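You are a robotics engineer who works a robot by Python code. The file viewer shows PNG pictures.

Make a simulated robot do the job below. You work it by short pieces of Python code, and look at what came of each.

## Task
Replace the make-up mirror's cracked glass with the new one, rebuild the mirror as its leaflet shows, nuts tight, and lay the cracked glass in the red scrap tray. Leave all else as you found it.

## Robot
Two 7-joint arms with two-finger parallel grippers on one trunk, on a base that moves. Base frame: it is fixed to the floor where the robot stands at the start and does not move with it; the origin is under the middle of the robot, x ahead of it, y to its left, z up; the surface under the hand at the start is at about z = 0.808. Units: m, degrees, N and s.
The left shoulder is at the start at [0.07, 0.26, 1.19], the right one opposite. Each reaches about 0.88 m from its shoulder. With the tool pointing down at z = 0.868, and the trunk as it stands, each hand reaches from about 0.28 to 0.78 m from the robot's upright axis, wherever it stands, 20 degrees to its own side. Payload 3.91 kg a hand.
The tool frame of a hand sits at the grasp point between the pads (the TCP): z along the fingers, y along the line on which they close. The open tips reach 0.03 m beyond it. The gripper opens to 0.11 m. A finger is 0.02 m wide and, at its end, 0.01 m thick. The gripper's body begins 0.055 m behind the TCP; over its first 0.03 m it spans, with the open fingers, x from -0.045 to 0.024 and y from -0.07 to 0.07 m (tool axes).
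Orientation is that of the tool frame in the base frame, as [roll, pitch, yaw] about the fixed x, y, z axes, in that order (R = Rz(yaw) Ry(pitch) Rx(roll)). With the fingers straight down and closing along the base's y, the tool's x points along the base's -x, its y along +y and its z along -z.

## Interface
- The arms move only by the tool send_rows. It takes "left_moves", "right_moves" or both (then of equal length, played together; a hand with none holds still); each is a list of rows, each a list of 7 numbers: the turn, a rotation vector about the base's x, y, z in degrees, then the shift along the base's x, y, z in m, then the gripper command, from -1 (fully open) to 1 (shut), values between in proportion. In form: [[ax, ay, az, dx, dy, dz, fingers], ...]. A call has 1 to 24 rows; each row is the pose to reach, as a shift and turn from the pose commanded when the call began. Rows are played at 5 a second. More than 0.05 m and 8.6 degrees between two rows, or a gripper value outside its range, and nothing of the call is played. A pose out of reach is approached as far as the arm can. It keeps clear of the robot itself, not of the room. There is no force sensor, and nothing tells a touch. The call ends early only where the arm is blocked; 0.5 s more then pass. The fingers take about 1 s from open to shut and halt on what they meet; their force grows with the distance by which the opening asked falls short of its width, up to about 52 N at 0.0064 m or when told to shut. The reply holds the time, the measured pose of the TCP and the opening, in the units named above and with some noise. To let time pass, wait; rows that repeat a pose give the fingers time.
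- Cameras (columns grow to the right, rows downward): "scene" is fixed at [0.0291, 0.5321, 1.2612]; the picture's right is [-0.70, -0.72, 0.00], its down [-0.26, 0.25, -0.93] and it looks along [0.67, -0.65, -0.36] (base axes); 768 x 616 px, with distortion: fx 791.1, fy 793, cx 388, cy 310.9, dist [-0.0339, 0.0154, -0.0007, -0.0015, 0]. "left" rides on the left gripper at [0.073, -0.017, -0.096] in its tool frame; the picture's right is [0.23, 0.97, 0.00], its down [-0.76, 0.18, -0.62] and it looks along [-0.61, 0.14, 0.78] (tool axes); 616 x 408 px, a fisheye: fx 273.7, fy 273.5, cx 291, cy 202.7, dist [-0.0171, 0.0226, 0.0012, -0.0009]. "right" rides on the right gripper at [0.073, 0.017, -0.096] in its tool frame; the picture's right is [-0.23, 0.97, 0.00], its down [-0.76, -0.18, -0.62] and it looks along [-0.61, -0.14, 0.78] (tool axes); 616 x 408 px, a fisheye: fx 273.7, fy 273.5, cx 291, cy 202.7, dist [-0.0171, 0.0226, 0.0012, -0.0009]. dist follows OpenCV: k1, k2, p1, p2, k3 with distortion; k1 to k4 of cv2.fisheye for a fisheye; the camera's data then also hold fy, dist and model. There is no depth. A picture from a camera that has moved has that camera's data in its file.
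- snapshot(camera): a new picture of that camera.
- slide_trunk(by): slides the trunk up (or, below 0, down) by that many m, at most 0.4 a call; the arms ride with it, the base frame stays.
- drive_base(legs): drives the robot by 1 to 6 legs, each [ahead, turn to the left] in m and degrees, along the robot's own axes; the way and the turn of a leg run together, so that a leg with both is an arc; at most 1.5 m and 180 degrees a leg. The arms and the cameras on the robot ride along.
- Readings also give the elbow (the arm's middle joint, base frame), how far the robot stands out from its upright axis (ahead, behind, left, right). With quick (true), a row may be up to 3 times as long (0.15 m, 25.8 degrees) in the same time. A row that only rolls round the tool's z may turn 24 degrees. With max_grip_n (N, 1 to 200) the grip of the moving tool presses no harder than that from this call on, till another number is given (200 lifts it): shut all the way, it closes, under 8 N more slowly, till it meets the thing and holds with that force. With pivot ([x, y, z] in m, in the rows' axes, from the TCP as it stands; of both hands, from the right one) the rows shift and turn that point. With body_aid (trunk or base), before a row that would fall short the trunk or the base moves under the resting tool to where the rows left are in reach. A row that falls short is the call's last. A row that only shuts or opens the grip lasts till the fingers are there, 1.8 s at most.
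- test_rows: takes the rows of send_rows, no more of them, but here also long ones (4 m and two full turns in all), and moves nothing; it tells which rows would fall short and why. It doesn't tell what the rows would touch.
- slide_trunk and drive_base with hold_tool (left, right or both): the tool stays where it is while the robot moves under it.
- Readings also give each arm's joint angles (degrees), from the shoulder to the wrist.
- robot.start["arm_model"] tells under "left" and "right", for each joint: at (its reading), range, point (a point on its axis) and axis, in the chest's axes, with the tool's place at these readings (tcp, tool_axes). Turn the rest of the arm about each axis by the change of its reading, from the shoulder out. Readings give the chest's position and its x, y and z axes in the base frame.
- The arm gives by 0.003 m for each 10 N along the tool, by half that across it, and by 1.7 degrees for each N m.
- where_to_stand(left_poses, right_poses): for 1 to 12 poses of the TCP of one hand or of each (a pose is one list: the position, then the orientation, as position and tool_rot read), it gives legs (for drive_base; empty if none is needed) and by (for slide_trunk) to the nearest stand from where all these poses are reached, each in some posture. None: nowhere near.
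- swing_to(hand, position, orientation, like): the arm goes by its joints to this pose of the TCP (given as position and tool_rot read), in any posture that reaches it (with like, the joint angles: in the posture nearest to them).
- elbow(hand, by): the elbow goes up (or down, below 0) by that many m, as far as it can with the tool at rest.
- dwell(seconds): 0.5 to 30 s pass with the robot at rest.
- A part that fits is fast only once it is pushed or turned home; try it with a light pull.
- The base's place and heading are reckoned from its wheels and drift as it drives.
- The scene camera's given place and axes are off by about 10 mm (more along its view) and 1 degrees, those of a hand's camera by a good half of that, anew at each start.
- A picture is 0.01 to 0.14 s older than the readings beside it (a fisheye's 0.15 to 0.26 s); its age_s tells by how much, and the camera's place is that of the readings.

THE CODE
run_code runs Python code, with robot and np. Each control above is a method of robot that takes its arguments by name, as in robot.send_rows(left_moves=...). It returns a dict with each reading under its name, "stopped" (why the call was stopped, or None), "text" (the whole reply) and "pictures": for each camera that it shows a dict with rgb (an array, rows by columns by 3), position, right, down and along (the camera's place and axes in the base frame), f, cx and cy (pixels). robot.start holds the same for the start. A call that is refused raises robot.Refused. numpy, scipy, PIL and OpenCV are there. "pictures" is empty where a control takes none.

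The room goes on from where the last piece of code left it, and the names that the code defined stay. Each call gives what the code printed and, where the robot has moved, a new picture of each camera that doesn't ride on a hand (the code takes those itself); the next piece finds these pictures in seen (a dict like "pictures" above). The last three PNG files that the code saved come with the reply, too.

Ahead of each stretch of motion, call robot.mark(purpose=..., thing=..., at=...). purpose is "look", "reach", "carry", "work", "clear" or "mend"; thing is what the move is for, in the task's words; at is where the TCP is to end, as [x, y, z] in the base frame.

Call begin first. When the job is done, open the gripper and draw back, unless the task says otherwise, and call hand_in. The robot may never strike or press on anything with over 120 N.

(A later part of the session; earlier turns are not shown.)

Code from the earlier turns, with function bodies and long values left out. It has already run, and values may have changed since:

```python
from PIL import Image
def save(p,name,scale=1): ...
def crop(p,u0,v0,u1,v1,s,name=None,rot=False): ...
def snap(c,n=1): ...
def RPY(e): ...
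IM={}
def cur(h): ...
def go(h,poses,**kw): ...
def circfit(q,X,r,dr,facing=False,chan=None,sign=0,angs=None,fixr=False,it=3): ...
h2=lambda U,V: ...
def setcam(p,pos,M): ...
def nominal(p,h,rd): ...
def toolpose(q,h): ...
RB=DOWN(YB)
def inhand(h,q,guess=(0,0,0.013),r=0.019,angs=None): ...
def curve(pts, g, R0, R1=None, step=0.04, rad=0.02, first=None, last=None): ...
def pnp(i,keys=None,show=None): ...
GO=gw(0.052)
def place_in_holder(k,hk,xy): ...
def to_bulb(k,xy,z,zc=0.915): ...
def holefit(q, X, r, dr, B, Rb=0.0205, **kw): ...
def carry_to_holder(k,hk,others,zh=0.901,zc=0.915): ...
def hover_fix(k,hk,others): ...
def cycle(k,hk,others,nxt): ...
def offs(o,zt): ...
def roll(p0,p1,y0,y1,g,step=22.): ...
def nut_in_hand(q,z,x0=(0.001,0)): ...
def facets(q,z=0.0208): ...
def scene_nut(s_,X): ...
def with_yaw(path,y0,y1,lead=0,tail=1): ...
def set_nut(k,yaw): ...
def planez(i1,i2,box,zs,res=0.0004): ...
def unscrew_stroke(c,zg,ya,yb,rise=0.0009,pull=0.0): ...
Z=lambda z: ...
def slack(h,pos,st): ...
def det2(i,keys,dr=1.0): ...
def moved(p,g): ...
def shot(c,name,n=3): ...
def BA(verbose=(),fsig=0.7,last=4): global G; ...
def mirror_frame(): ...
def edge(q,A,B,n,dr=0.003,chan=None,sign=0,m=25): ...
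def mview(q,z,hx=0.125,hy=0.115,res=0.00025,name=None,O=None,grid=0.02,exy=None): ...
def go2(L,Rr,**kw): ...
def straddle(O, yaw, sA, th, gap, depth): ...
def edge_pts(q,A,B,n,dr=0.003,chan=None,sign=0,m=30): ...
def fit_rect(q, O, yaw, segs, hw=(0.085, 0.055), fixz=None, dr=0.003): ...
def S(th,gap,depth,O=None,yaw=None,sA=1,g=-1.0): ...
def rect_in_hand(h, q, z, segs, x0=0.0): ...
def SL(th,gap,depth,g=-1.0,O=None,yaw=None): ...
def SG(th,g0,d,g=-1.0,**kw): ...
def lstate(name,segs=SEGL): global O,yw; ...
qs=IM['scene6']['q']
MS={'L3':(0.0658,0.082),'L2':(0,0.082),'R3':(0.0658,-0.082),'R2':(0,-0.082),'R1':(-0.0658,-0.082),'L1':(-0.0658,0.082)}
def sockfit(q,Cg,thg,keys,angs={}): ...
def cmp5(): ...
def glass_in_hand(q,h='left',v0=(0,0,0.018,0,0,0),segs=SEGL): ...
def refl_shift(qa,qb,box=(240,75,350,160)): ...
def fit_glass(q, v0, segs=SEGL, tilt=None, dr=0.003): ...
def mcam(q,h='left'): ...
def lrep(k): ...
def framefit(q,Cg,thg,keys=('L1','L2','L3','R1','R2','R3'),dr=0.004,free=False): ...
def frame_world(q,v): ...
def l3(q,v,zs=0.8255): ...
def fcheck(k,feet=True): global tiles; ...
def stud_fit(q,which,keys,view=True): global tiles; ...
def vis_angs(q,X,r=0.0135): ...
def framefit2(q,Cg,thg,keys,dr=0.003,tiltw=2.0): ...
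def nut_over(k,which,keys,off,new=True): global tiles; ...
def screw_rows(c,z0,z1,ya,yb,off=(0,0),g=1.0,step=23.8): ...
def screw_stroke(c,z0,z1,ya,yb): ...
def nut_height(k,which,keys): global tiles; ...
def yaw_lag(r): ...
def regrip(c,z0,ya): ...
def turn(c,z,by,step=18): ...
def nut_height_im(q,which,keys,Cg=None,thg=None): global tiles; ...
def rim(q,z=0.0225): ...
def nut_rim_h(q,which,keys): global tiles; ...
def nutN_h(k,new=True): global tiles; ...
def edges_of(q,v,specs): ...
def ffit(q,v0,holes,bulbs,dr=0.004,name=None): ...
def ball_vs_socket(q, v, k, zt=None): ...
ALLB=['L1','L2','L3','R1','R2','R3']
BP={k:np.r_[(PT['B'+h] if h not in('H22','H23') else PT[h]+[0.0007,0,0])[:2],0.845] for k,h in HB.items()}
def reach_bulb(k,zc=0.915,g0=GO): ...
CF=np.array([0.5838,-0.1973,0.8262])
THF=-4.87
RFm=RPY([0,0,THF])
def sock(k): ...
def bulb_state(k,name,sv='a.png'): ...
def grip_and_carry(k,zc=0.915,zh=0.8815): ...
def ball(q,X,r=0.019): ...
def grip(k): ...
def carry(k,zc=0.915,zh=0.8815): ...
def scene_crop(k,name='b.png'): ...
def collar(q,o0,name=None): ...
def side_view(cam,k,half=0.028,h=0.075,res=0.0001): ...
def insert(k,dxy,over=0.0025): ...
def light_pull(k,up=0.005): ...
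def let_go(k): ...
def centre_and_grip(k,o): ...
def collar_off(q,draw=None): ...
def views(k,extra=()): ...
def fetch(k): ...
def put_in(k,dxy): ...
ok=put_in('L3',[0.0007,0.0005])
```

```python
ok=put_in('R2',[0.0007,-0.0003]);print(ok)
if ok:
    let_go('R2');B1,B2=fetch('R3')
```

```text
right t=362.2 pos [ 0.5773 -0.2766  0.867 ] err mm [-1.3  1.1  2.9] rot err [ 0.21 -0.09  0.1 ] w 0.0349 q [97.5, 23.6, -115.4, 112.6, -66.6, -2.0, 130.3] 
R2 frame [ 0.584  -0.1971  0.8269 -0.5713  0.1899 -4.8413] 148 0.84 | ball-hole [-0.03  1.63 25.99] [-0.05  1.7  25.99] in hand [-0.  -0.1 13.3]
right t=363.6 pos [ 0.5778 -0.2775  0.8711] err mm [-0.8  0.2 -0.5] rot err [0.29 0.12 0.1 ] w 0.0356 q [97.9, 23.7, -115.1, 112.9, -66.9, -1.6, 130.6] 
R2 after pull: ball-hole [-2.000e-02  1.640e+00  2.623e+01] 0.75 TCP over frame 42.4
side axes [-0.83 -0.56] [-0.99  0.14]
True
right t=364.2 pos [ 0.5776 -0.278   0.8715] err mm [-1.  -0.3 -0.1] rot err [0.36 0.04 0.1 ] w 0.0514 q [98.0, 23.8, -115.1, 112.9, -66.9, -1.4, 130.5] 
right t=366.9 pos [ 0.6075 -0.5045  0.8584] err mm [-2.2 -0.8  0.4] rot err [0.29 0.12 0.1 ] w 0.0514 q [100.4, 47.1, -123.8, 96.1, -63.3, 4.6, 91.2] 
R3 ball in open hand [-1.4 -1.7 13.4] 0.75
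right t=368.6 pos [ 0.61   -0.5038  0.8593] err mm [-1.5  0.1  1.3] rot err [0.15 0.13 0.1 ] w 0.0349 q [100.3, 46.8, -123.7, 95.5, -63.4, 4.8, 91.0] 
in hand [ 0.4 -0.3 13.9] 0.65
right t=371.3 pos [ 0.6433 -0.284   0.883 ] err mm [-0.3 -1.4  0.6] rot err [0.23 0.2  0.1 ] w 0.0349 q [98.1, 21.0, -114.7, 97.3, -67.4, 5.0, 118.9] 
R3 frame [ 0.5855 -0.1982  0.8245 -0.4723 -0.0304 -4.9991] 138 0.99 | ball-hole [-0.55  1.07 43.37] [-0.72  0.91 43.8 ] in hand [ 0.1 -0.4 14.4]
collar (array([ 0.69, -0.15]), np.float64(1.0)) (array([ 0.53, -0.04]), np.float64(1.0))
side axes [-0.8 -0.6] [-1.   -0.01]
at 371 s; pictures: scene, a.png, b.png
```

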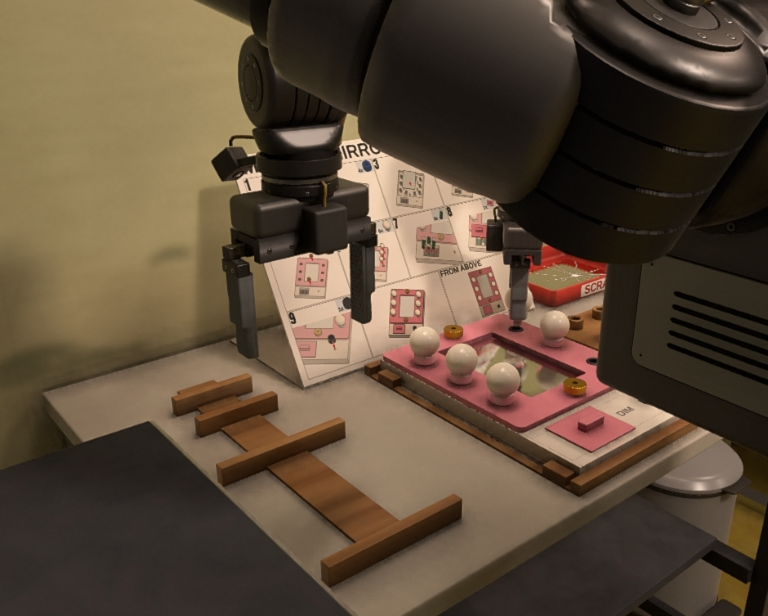

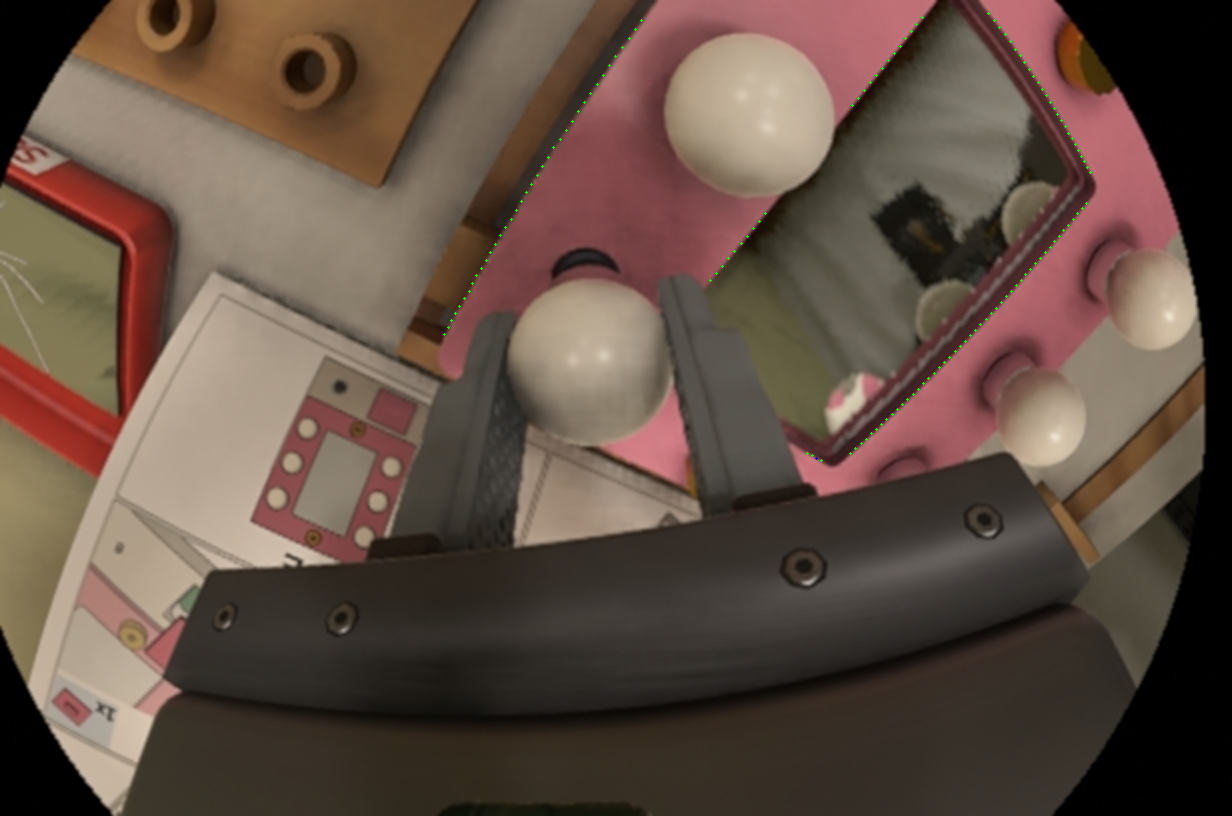

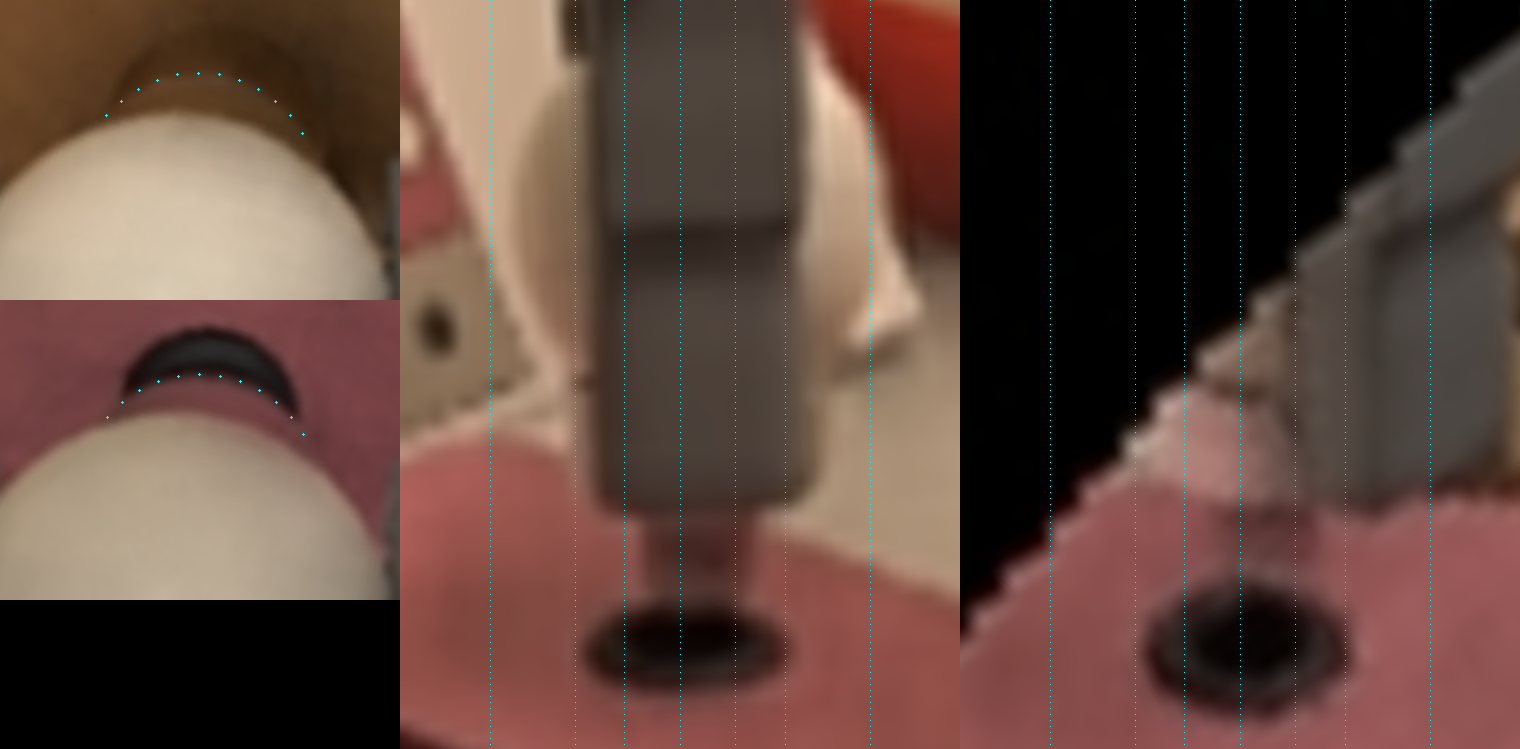

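```python
ok=put_in('R3',[0.001,0.0003]);print(ok)
if ok:
    let_go('R3');BP['R1']=BP['R1']+[0.0008,0.0003,0];B1,B2=fetch('R1')
```

```text
right t=372.8 pos [ 0.6436 -0.2828  0.8666] err mm [-1.  -0.5  1.9] rot err [0.23 0.2  0.1 ] w 0.0349 q [96.2, 20.6, -115.1, 95.7, -66.5, 3.8, 117.9] 
R3 frame [ 5.8420e-01 -1.9740e-01  8.2660e-01 -3.5320e-01 -1.7000e-03 -5.1168e+00] 123 0.98 | ball-hole [ 0.54  1.7  26.72] [ 0.93  2.02 25.96] in hand [ 0.7 -0.1 13. ]
right t=374.2 pos [ 0.6451 -0.2821  0.8716] err mm [ 0.5  0.2 -0.6] rot err [-0.12  0.29  0.2 ] w 0.0361 q [96.7, 20.5, -114.9, 96.0, -67.1, 4.0, 118.2] 
R3 after pull: ball-hole [ 0.26  1.62 26.57] 0.68 TCP over frame 43.7
side axes [-0.8 -0.6] [-1.   -0.01]
True
right t=374.8 pos [ 0.6452 -0.2823  0.8737] err mm [ 0.6 -0.   1.5] rot err [-0.2   0.23  0.2 ] w 0.0517 q [96.8, 20.5, -114.8, 95.9, -67.1, 4.1, 118.2] 
right t=377.7 pos [ 0.5515 -0.5005  0.8586] err mm [ 0.5 -0.9  0.6] rot err [-0.2   0.23  0.2 ] w 0.0517 q [100.8, 53.9, -122.3, 109.2, -65.8, -1.5, 96.4] 
R1 ball in open hand [ 1.3  1.  14.1] 0.85
right t=379.2 pos [ 0.5486 -0.4996  0.8574] err mm [-0.8 -0.1 -0.6] rot err [-0.26  0.3   0.2 ] w 0.0352 q [101.0, 53.9, -123.3, 109.6, -65.0, -1.8, 96.7] 
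in hand [-0.2 -0.1 13.2] 0.68
right t=382.1 pos [ 0.5097 -0.2731  0.8811] err mm [-2.5 -1.1 -0.6] rot err [-0.13  0.15  0.1 ] w 0.0352 q [99.1, 24.1, -115.0, 128.4, -68.1, -6.1, 144.5] 
R1 frame [ 0.5841 -0.1978  0.8259  0.0512 -0.041  -4.704 ] 153 1.0 | ball-hole [-1.93  1.28 42.1 ] [-1.84  1.34 41.93] in hand [-0.1 -0.  13. ]
collar (array([ 0.45, -0.06]), np.float64(1.0)) (array([ 0.35, -0.19]), np.float64(0.96))
side axes [-0.86 -0.51] [-0.96  0.28]
at 382 s; pictures: scene, a.png, b.png
```

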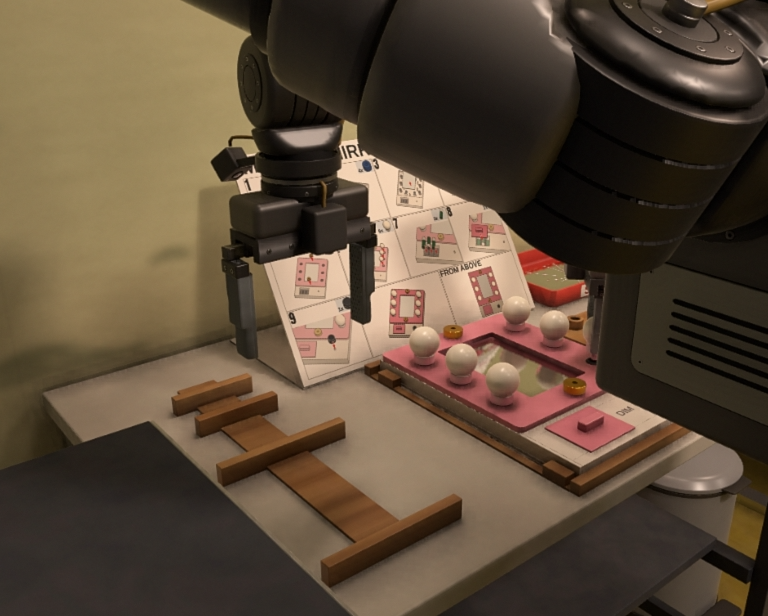

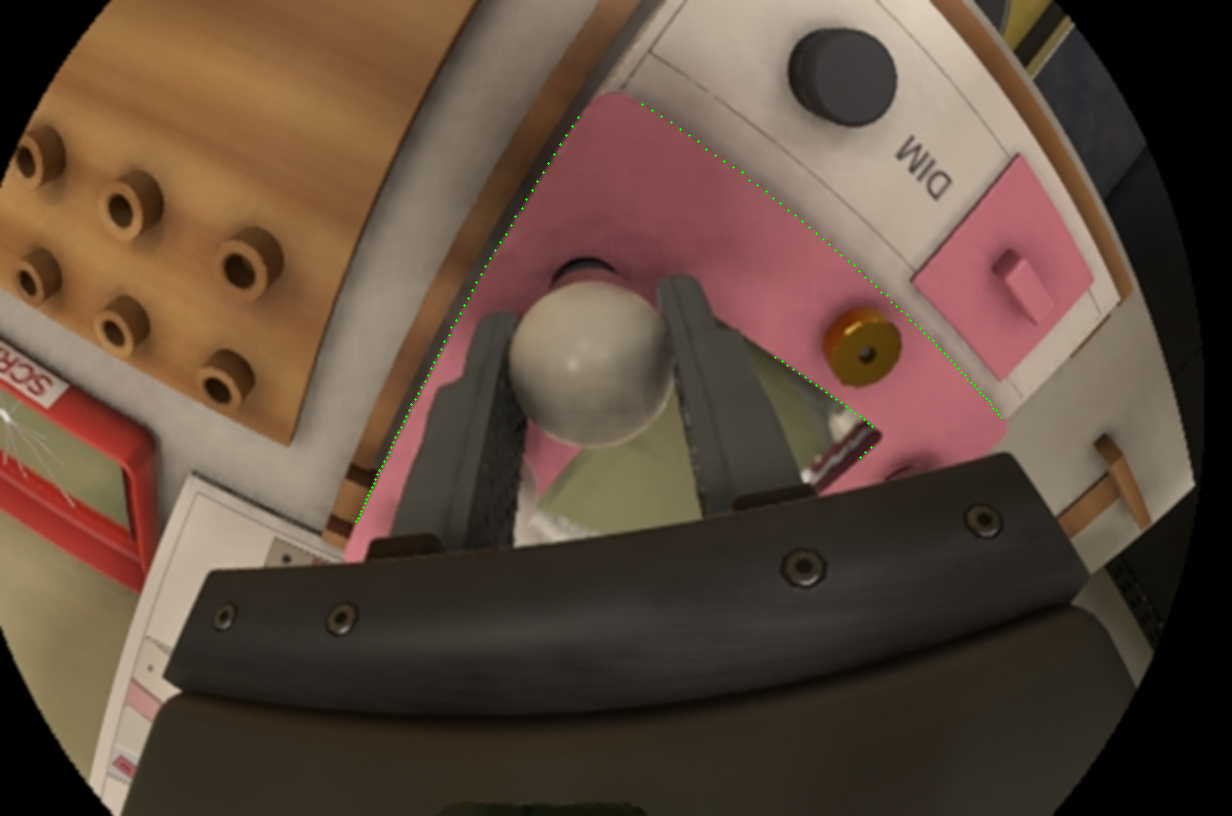

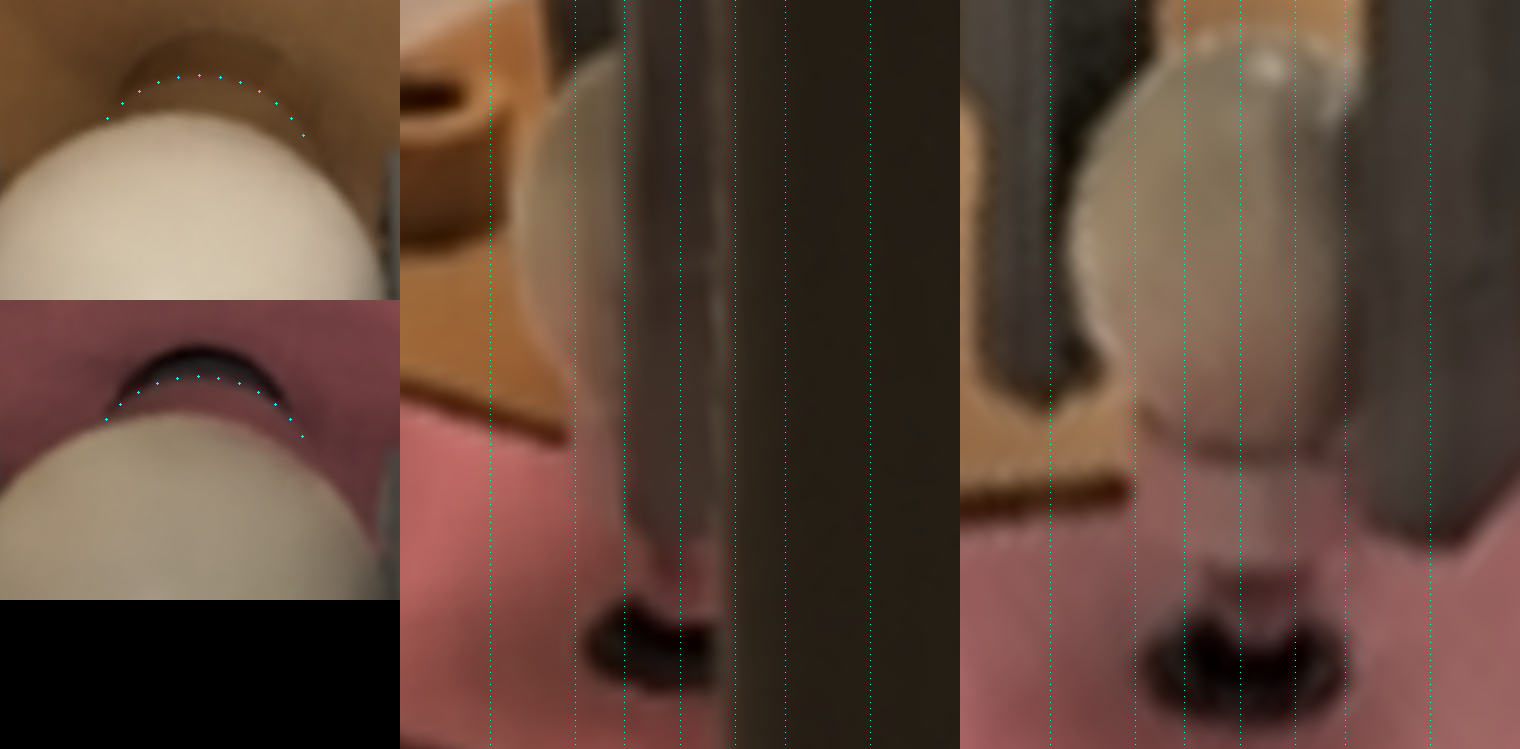

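```python
ok=put_in('R1',[0.0013,0.0004]);print(ok)
```

```text
right t=383.6 pos [ 0.5122 -0.2727  0.8671] err mm [-1.3 -1.1  3.1] rot err [-0.27  0.16  0.1 ] w 0.0352 q [97.1, 23.8, -115.7, 126.5, -67.8, -7.8, 143.0] 
R1 frame [ 0.5845 -0.1987  0.8262 -0.0172 -0.0305 -4.7987] 144 0.99 | ball-hole [-2.000e-02  2.210e+00  2.801e+01] [ 0.07  2.28 27.84] in hand [-0.1 -0.  13. ]
right t=385.1 pos [ 0.5135 -0.2732  0.8703] err mm [ 0.  -1.6 -1.2] rot err [ 0.21 -0.09  0.2 ] w 0.0361 q [97.5, 24.2, -115.3, 127.1, -67.8, -7.7, 143.2] 
R1 after pull: ball-hole [-0.14  1.93 27.79] 0.76 TCP over frame 43.3
side axes [-0.86 -0.51] [-0.96  0.29]
True
at 385 s; pictures: scene, a.png, b.png
```

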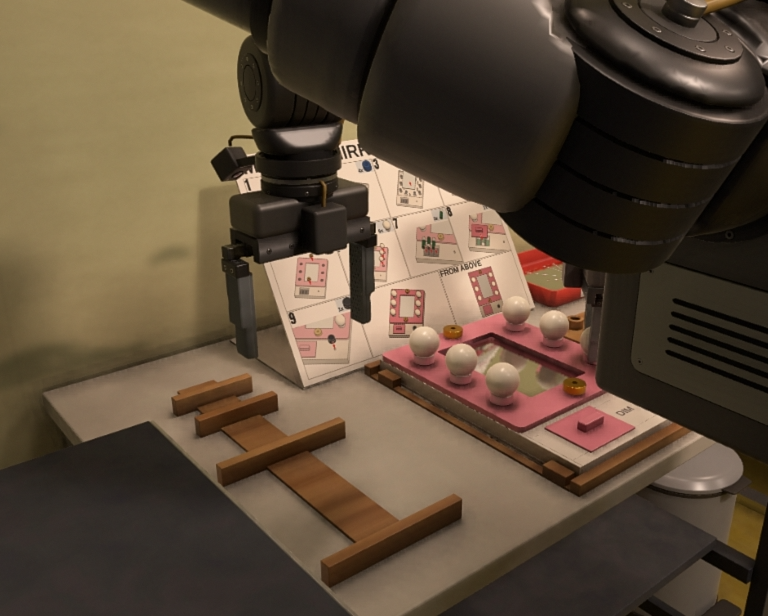

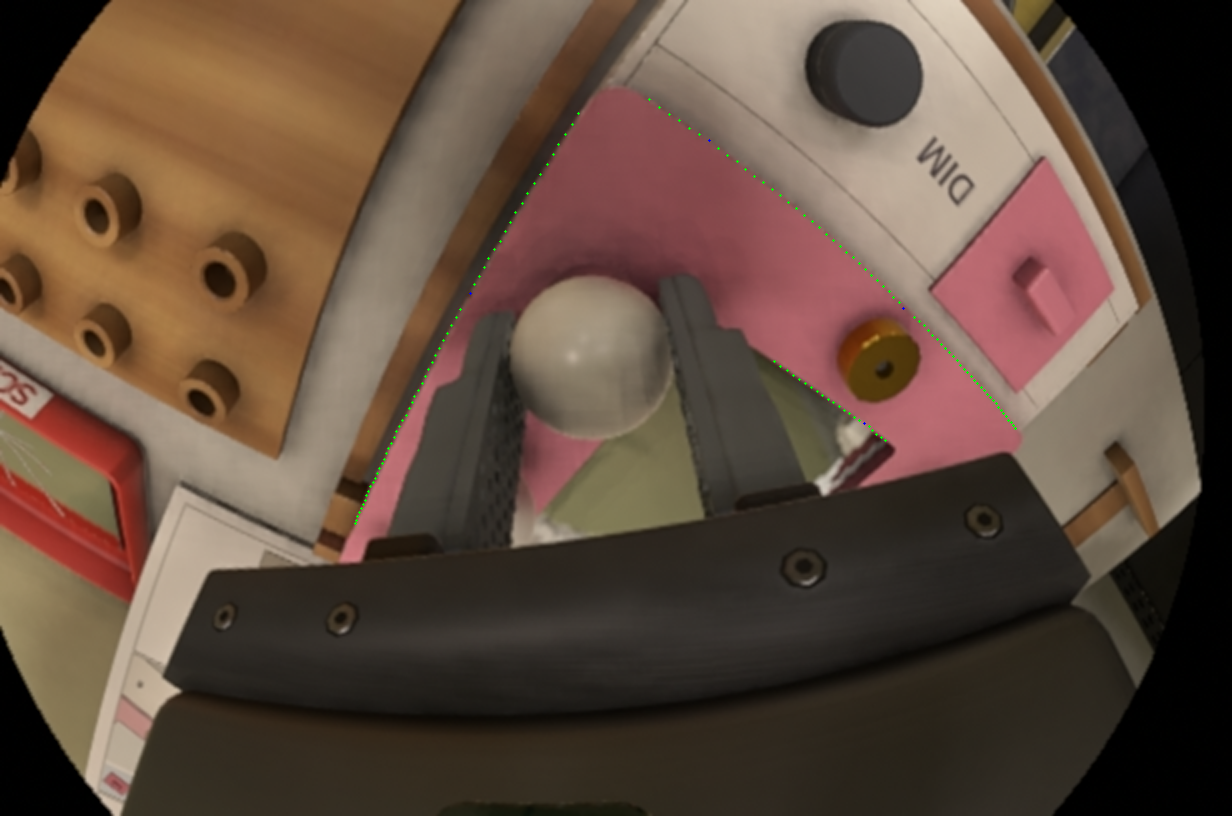

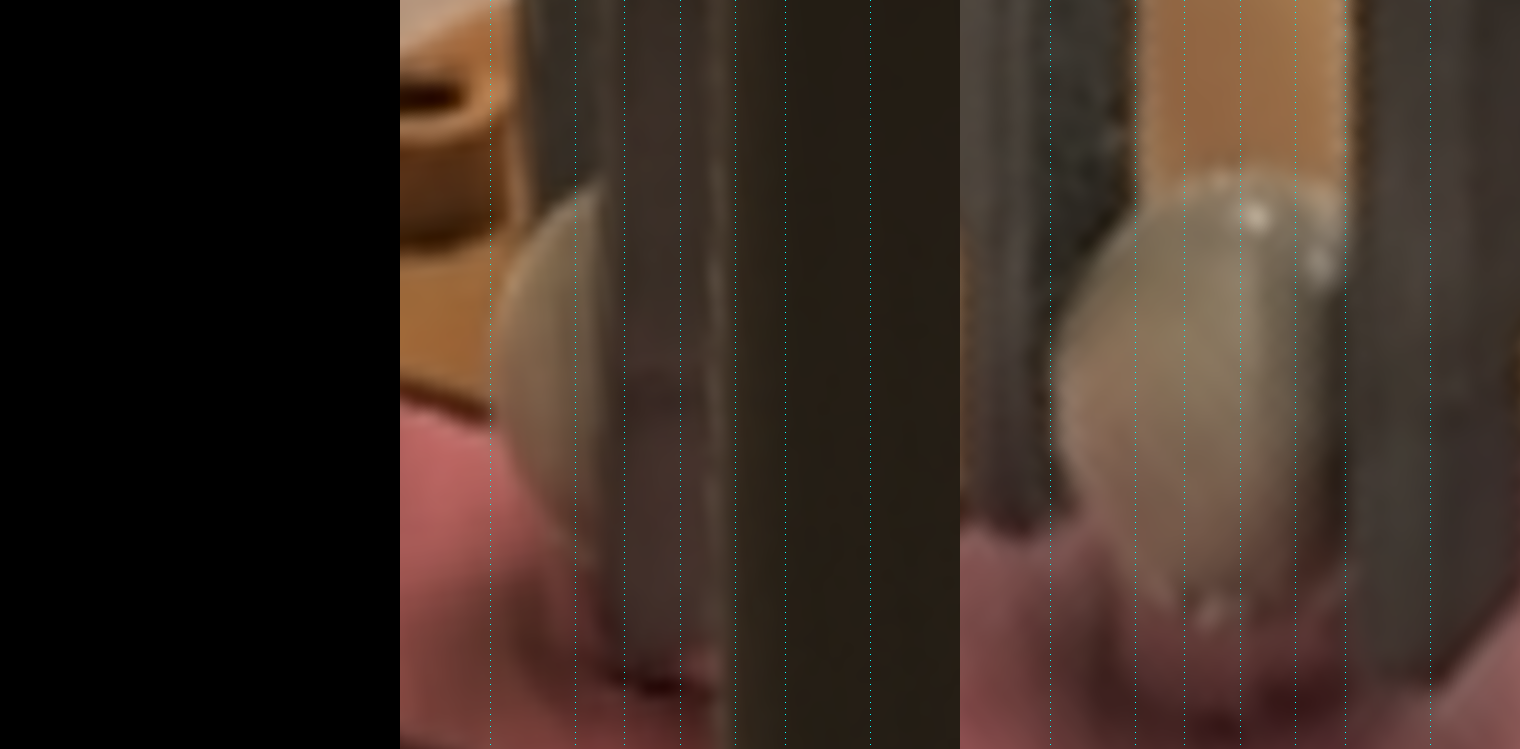

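```python
s=dict(qs);s['rgb']=snap('scene',20)['rgb'];s0=dict(qs);s0['rgb']=IM['scene0']['p']['rgb']
tiles=[];rows0=[];rows1=[]
for k in ALLB:
    X=CF+RFm@np.r_[MS[k],0.0271];out=[]
    for cam,rows in((s0,rows0),(s,rows1)):
        f=circfit(cam,X,0.0188,0.003,facing=True,fixr=True,angs=None)
        im,u=side_view(cam,k,half=0.026,h=0.066,res=0.0002);rows.append(im)
        d=f['X']-X;out.append((round(float(d@u*1000),2),round(float(d[2]*1000),2),round(f['inl'],2)))
    print(k,out)
Image.fromarray(np.vstack([np.hstack(rows0),np.hstack(rows1)])).save('a.png')
```

```text
L1 [(0.16, 1.01, np.float64(0.75)), (-0.16, 1.19, np.float64(0.78))]
L2 [(-0.02, 0.7, np.float64(0.78)), (-0.36, 0.96, np.float64(0.76))]
L3 [(-0.32, 0.56, np.float64(0.78)), (-0.61, 0.81, np.float64(0.92))]
R1 [(0.1, 0.85, np.float64(0.79)), (-0.52, 1.31, np.float64(0.4))]
R2 [(-0.06, 0.5, np.float64(0.82)), (-0.37, 0.71, np.float64(0.76))]
R3 [(-0.31, 0.44, np.float64(0.86)), (-0.71, 0.63, np.float64(0.82))]
at 385 s; pictures: a.png
```

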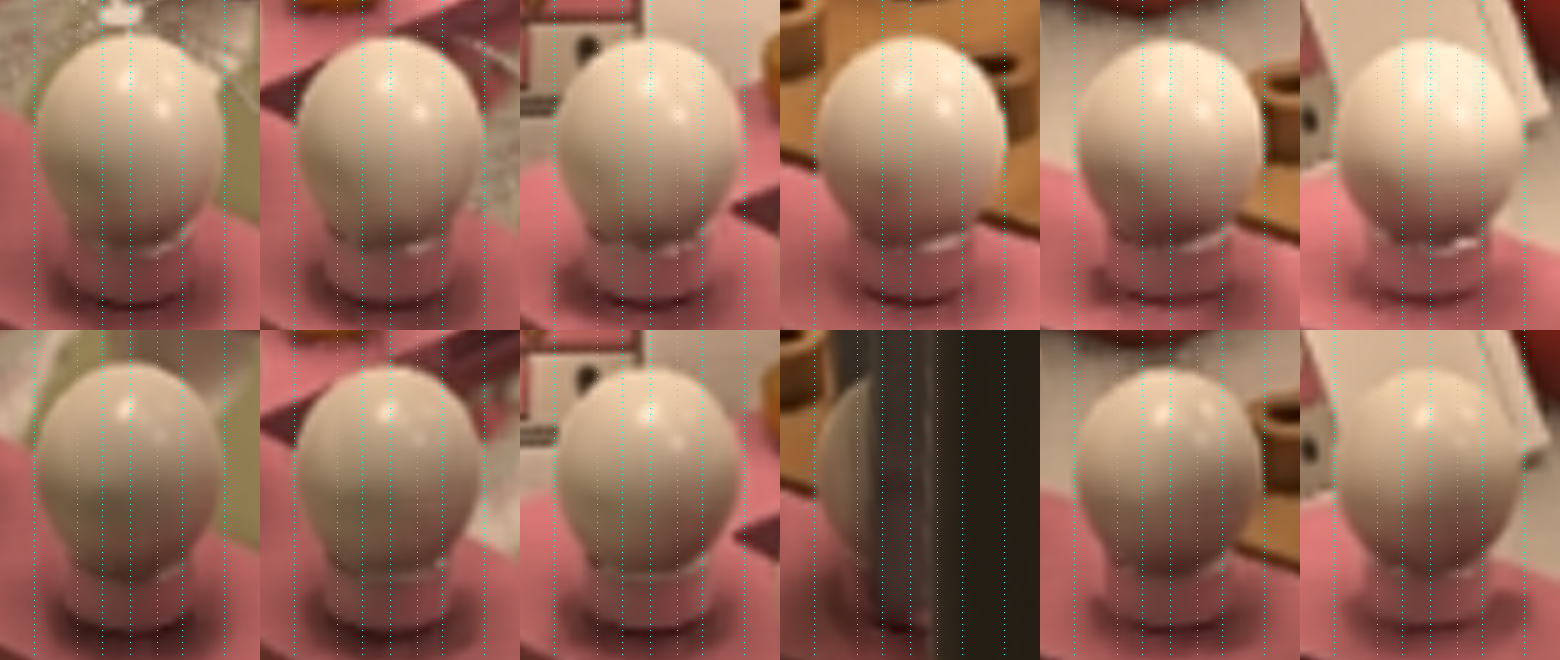

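```python
let_go('R1')
p0,_,_=cur('right');parkR=np.array([0.52,-0.36,1.02])
robot.mark(purpose='clear',thing='bulb',at=parkR.tolist())
path=[(p0+[0,0,0.012],RB,GO),(p0+[0,0,0.035],RB,GO)]+curve([p0+[0,0,0.035],p0+[0,-0.005,0.09],parkR],(GO,-1.0),RB,step=0.035,rad=0.04)
r=go('right',path+[path[-1]])
q=shot('right','r_end',8);save(q,'a.png',2)
ql=shot('left','l_end',8);save(ql,'b.png',2)
s=dict(qs);s['rgb']=snap('scene',12)['rgb']
Image.fromarray(np.vstack([crop(s0,330,230,700,500,3),crop(s,330,230,700,500,3)])).save('c.png')
v,n_,fr=ffit(ql,np.r_[CF,0,0,THF],[],ALLB);print(v.round(4),n_,fr)
for k in ALLB:
    X=v[:3]+RPY(v[3:])@np.r_[MS[k],0.0271];f=circfit(ql,X,0.0188,0.003,facing=True,fixr=True);print(k,((f['X']-X)*1000).round(2),round(f['inl'],2))
```

```text
right t=385.6 pos [ 0.5135 -0.2715  0.8707] err mm [ 0.   0.1 -0.8] rot err [ 0.21 -0.09  0.2 ] w 0.052 q [97.6, 24.2, -115.2, 127.1, -67.9, -7.6, 143.1] 
right t=387.8 pos [ 0.5209 -0.3574  1.0208] err mm [0.9 2.6 0.8] rot err [ 0.21 -0.09  0.2 ] w 0.1102 q [122.6, 39.4, -116.4, 131.5, -69.9, 15.4, 132.3] 
[ 0.5841 -0.1971  0.8245 -0.0597  0.0826 -4.8376] 235 1.0
L1 [-0.54 -0.07  0.33] 0.88
L2 [-0.26 -0.25  0.32] 0.89
L3 [ 0.33 -0.18  0.23] 0.92
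R1 [-0.15 -0.24  0.51] 0.81
R2 [ 0.3  -0.25  0.36] 0.78
R3 [ 0.15 -0.02  0.03] 0.42
at 388 s; pictures: scene, a.png, b.png, c.png
```

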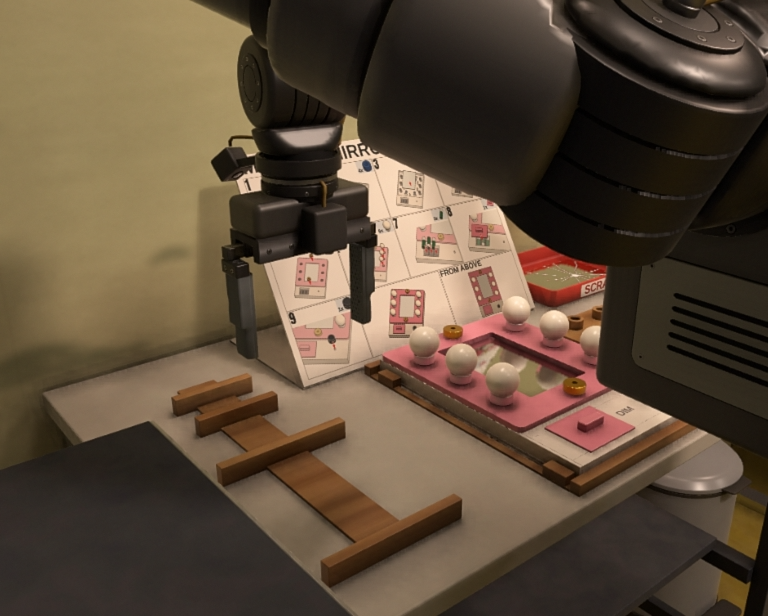

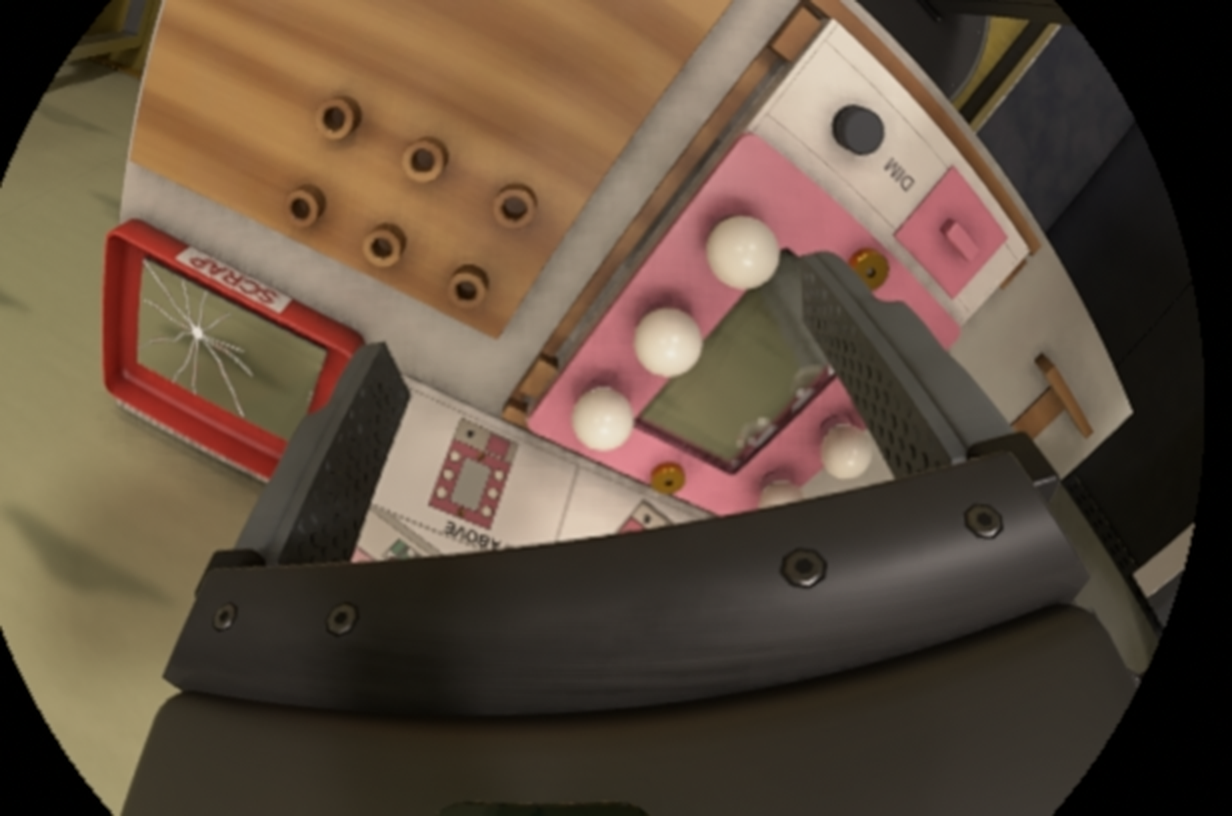

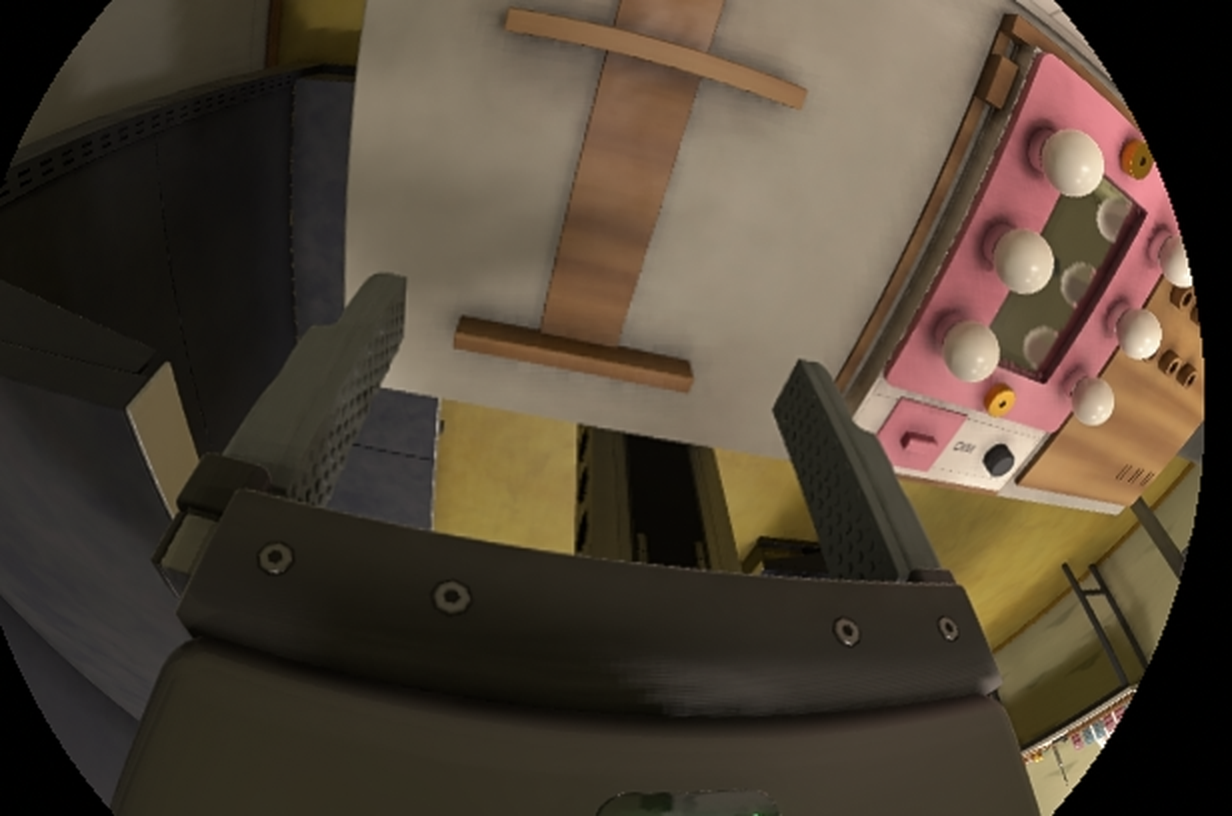

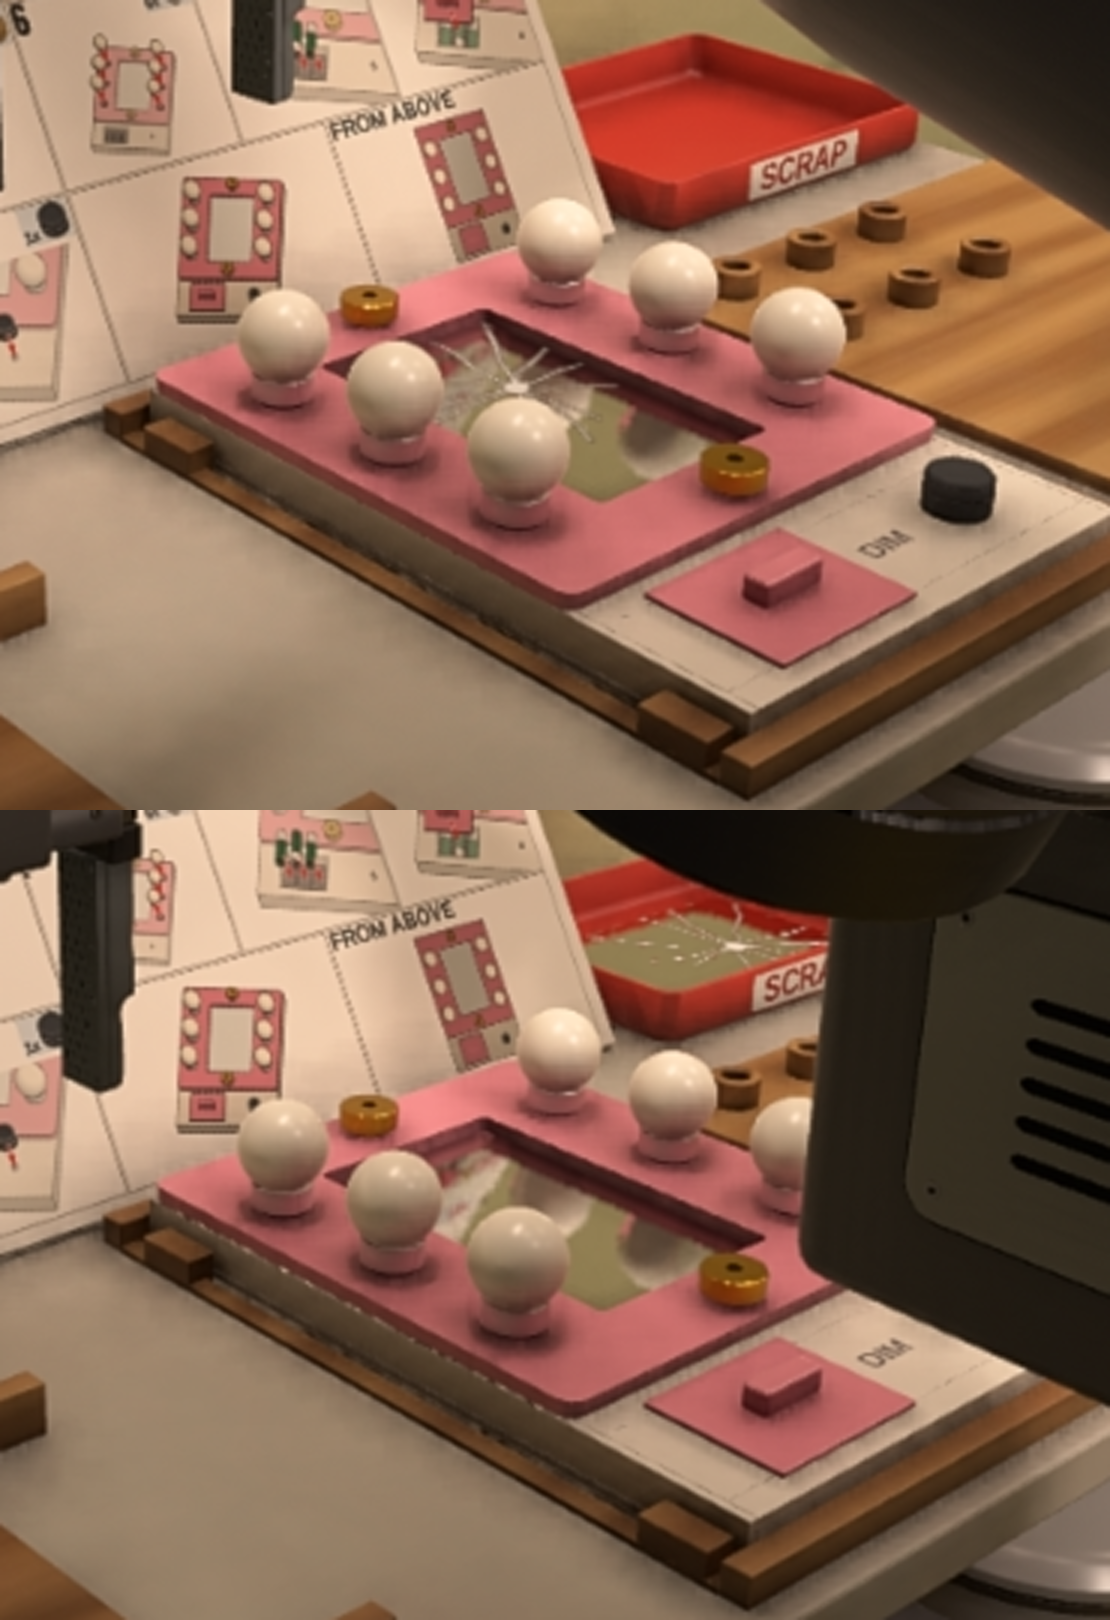

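Request:
hand_in()

```text
Handed in.
```

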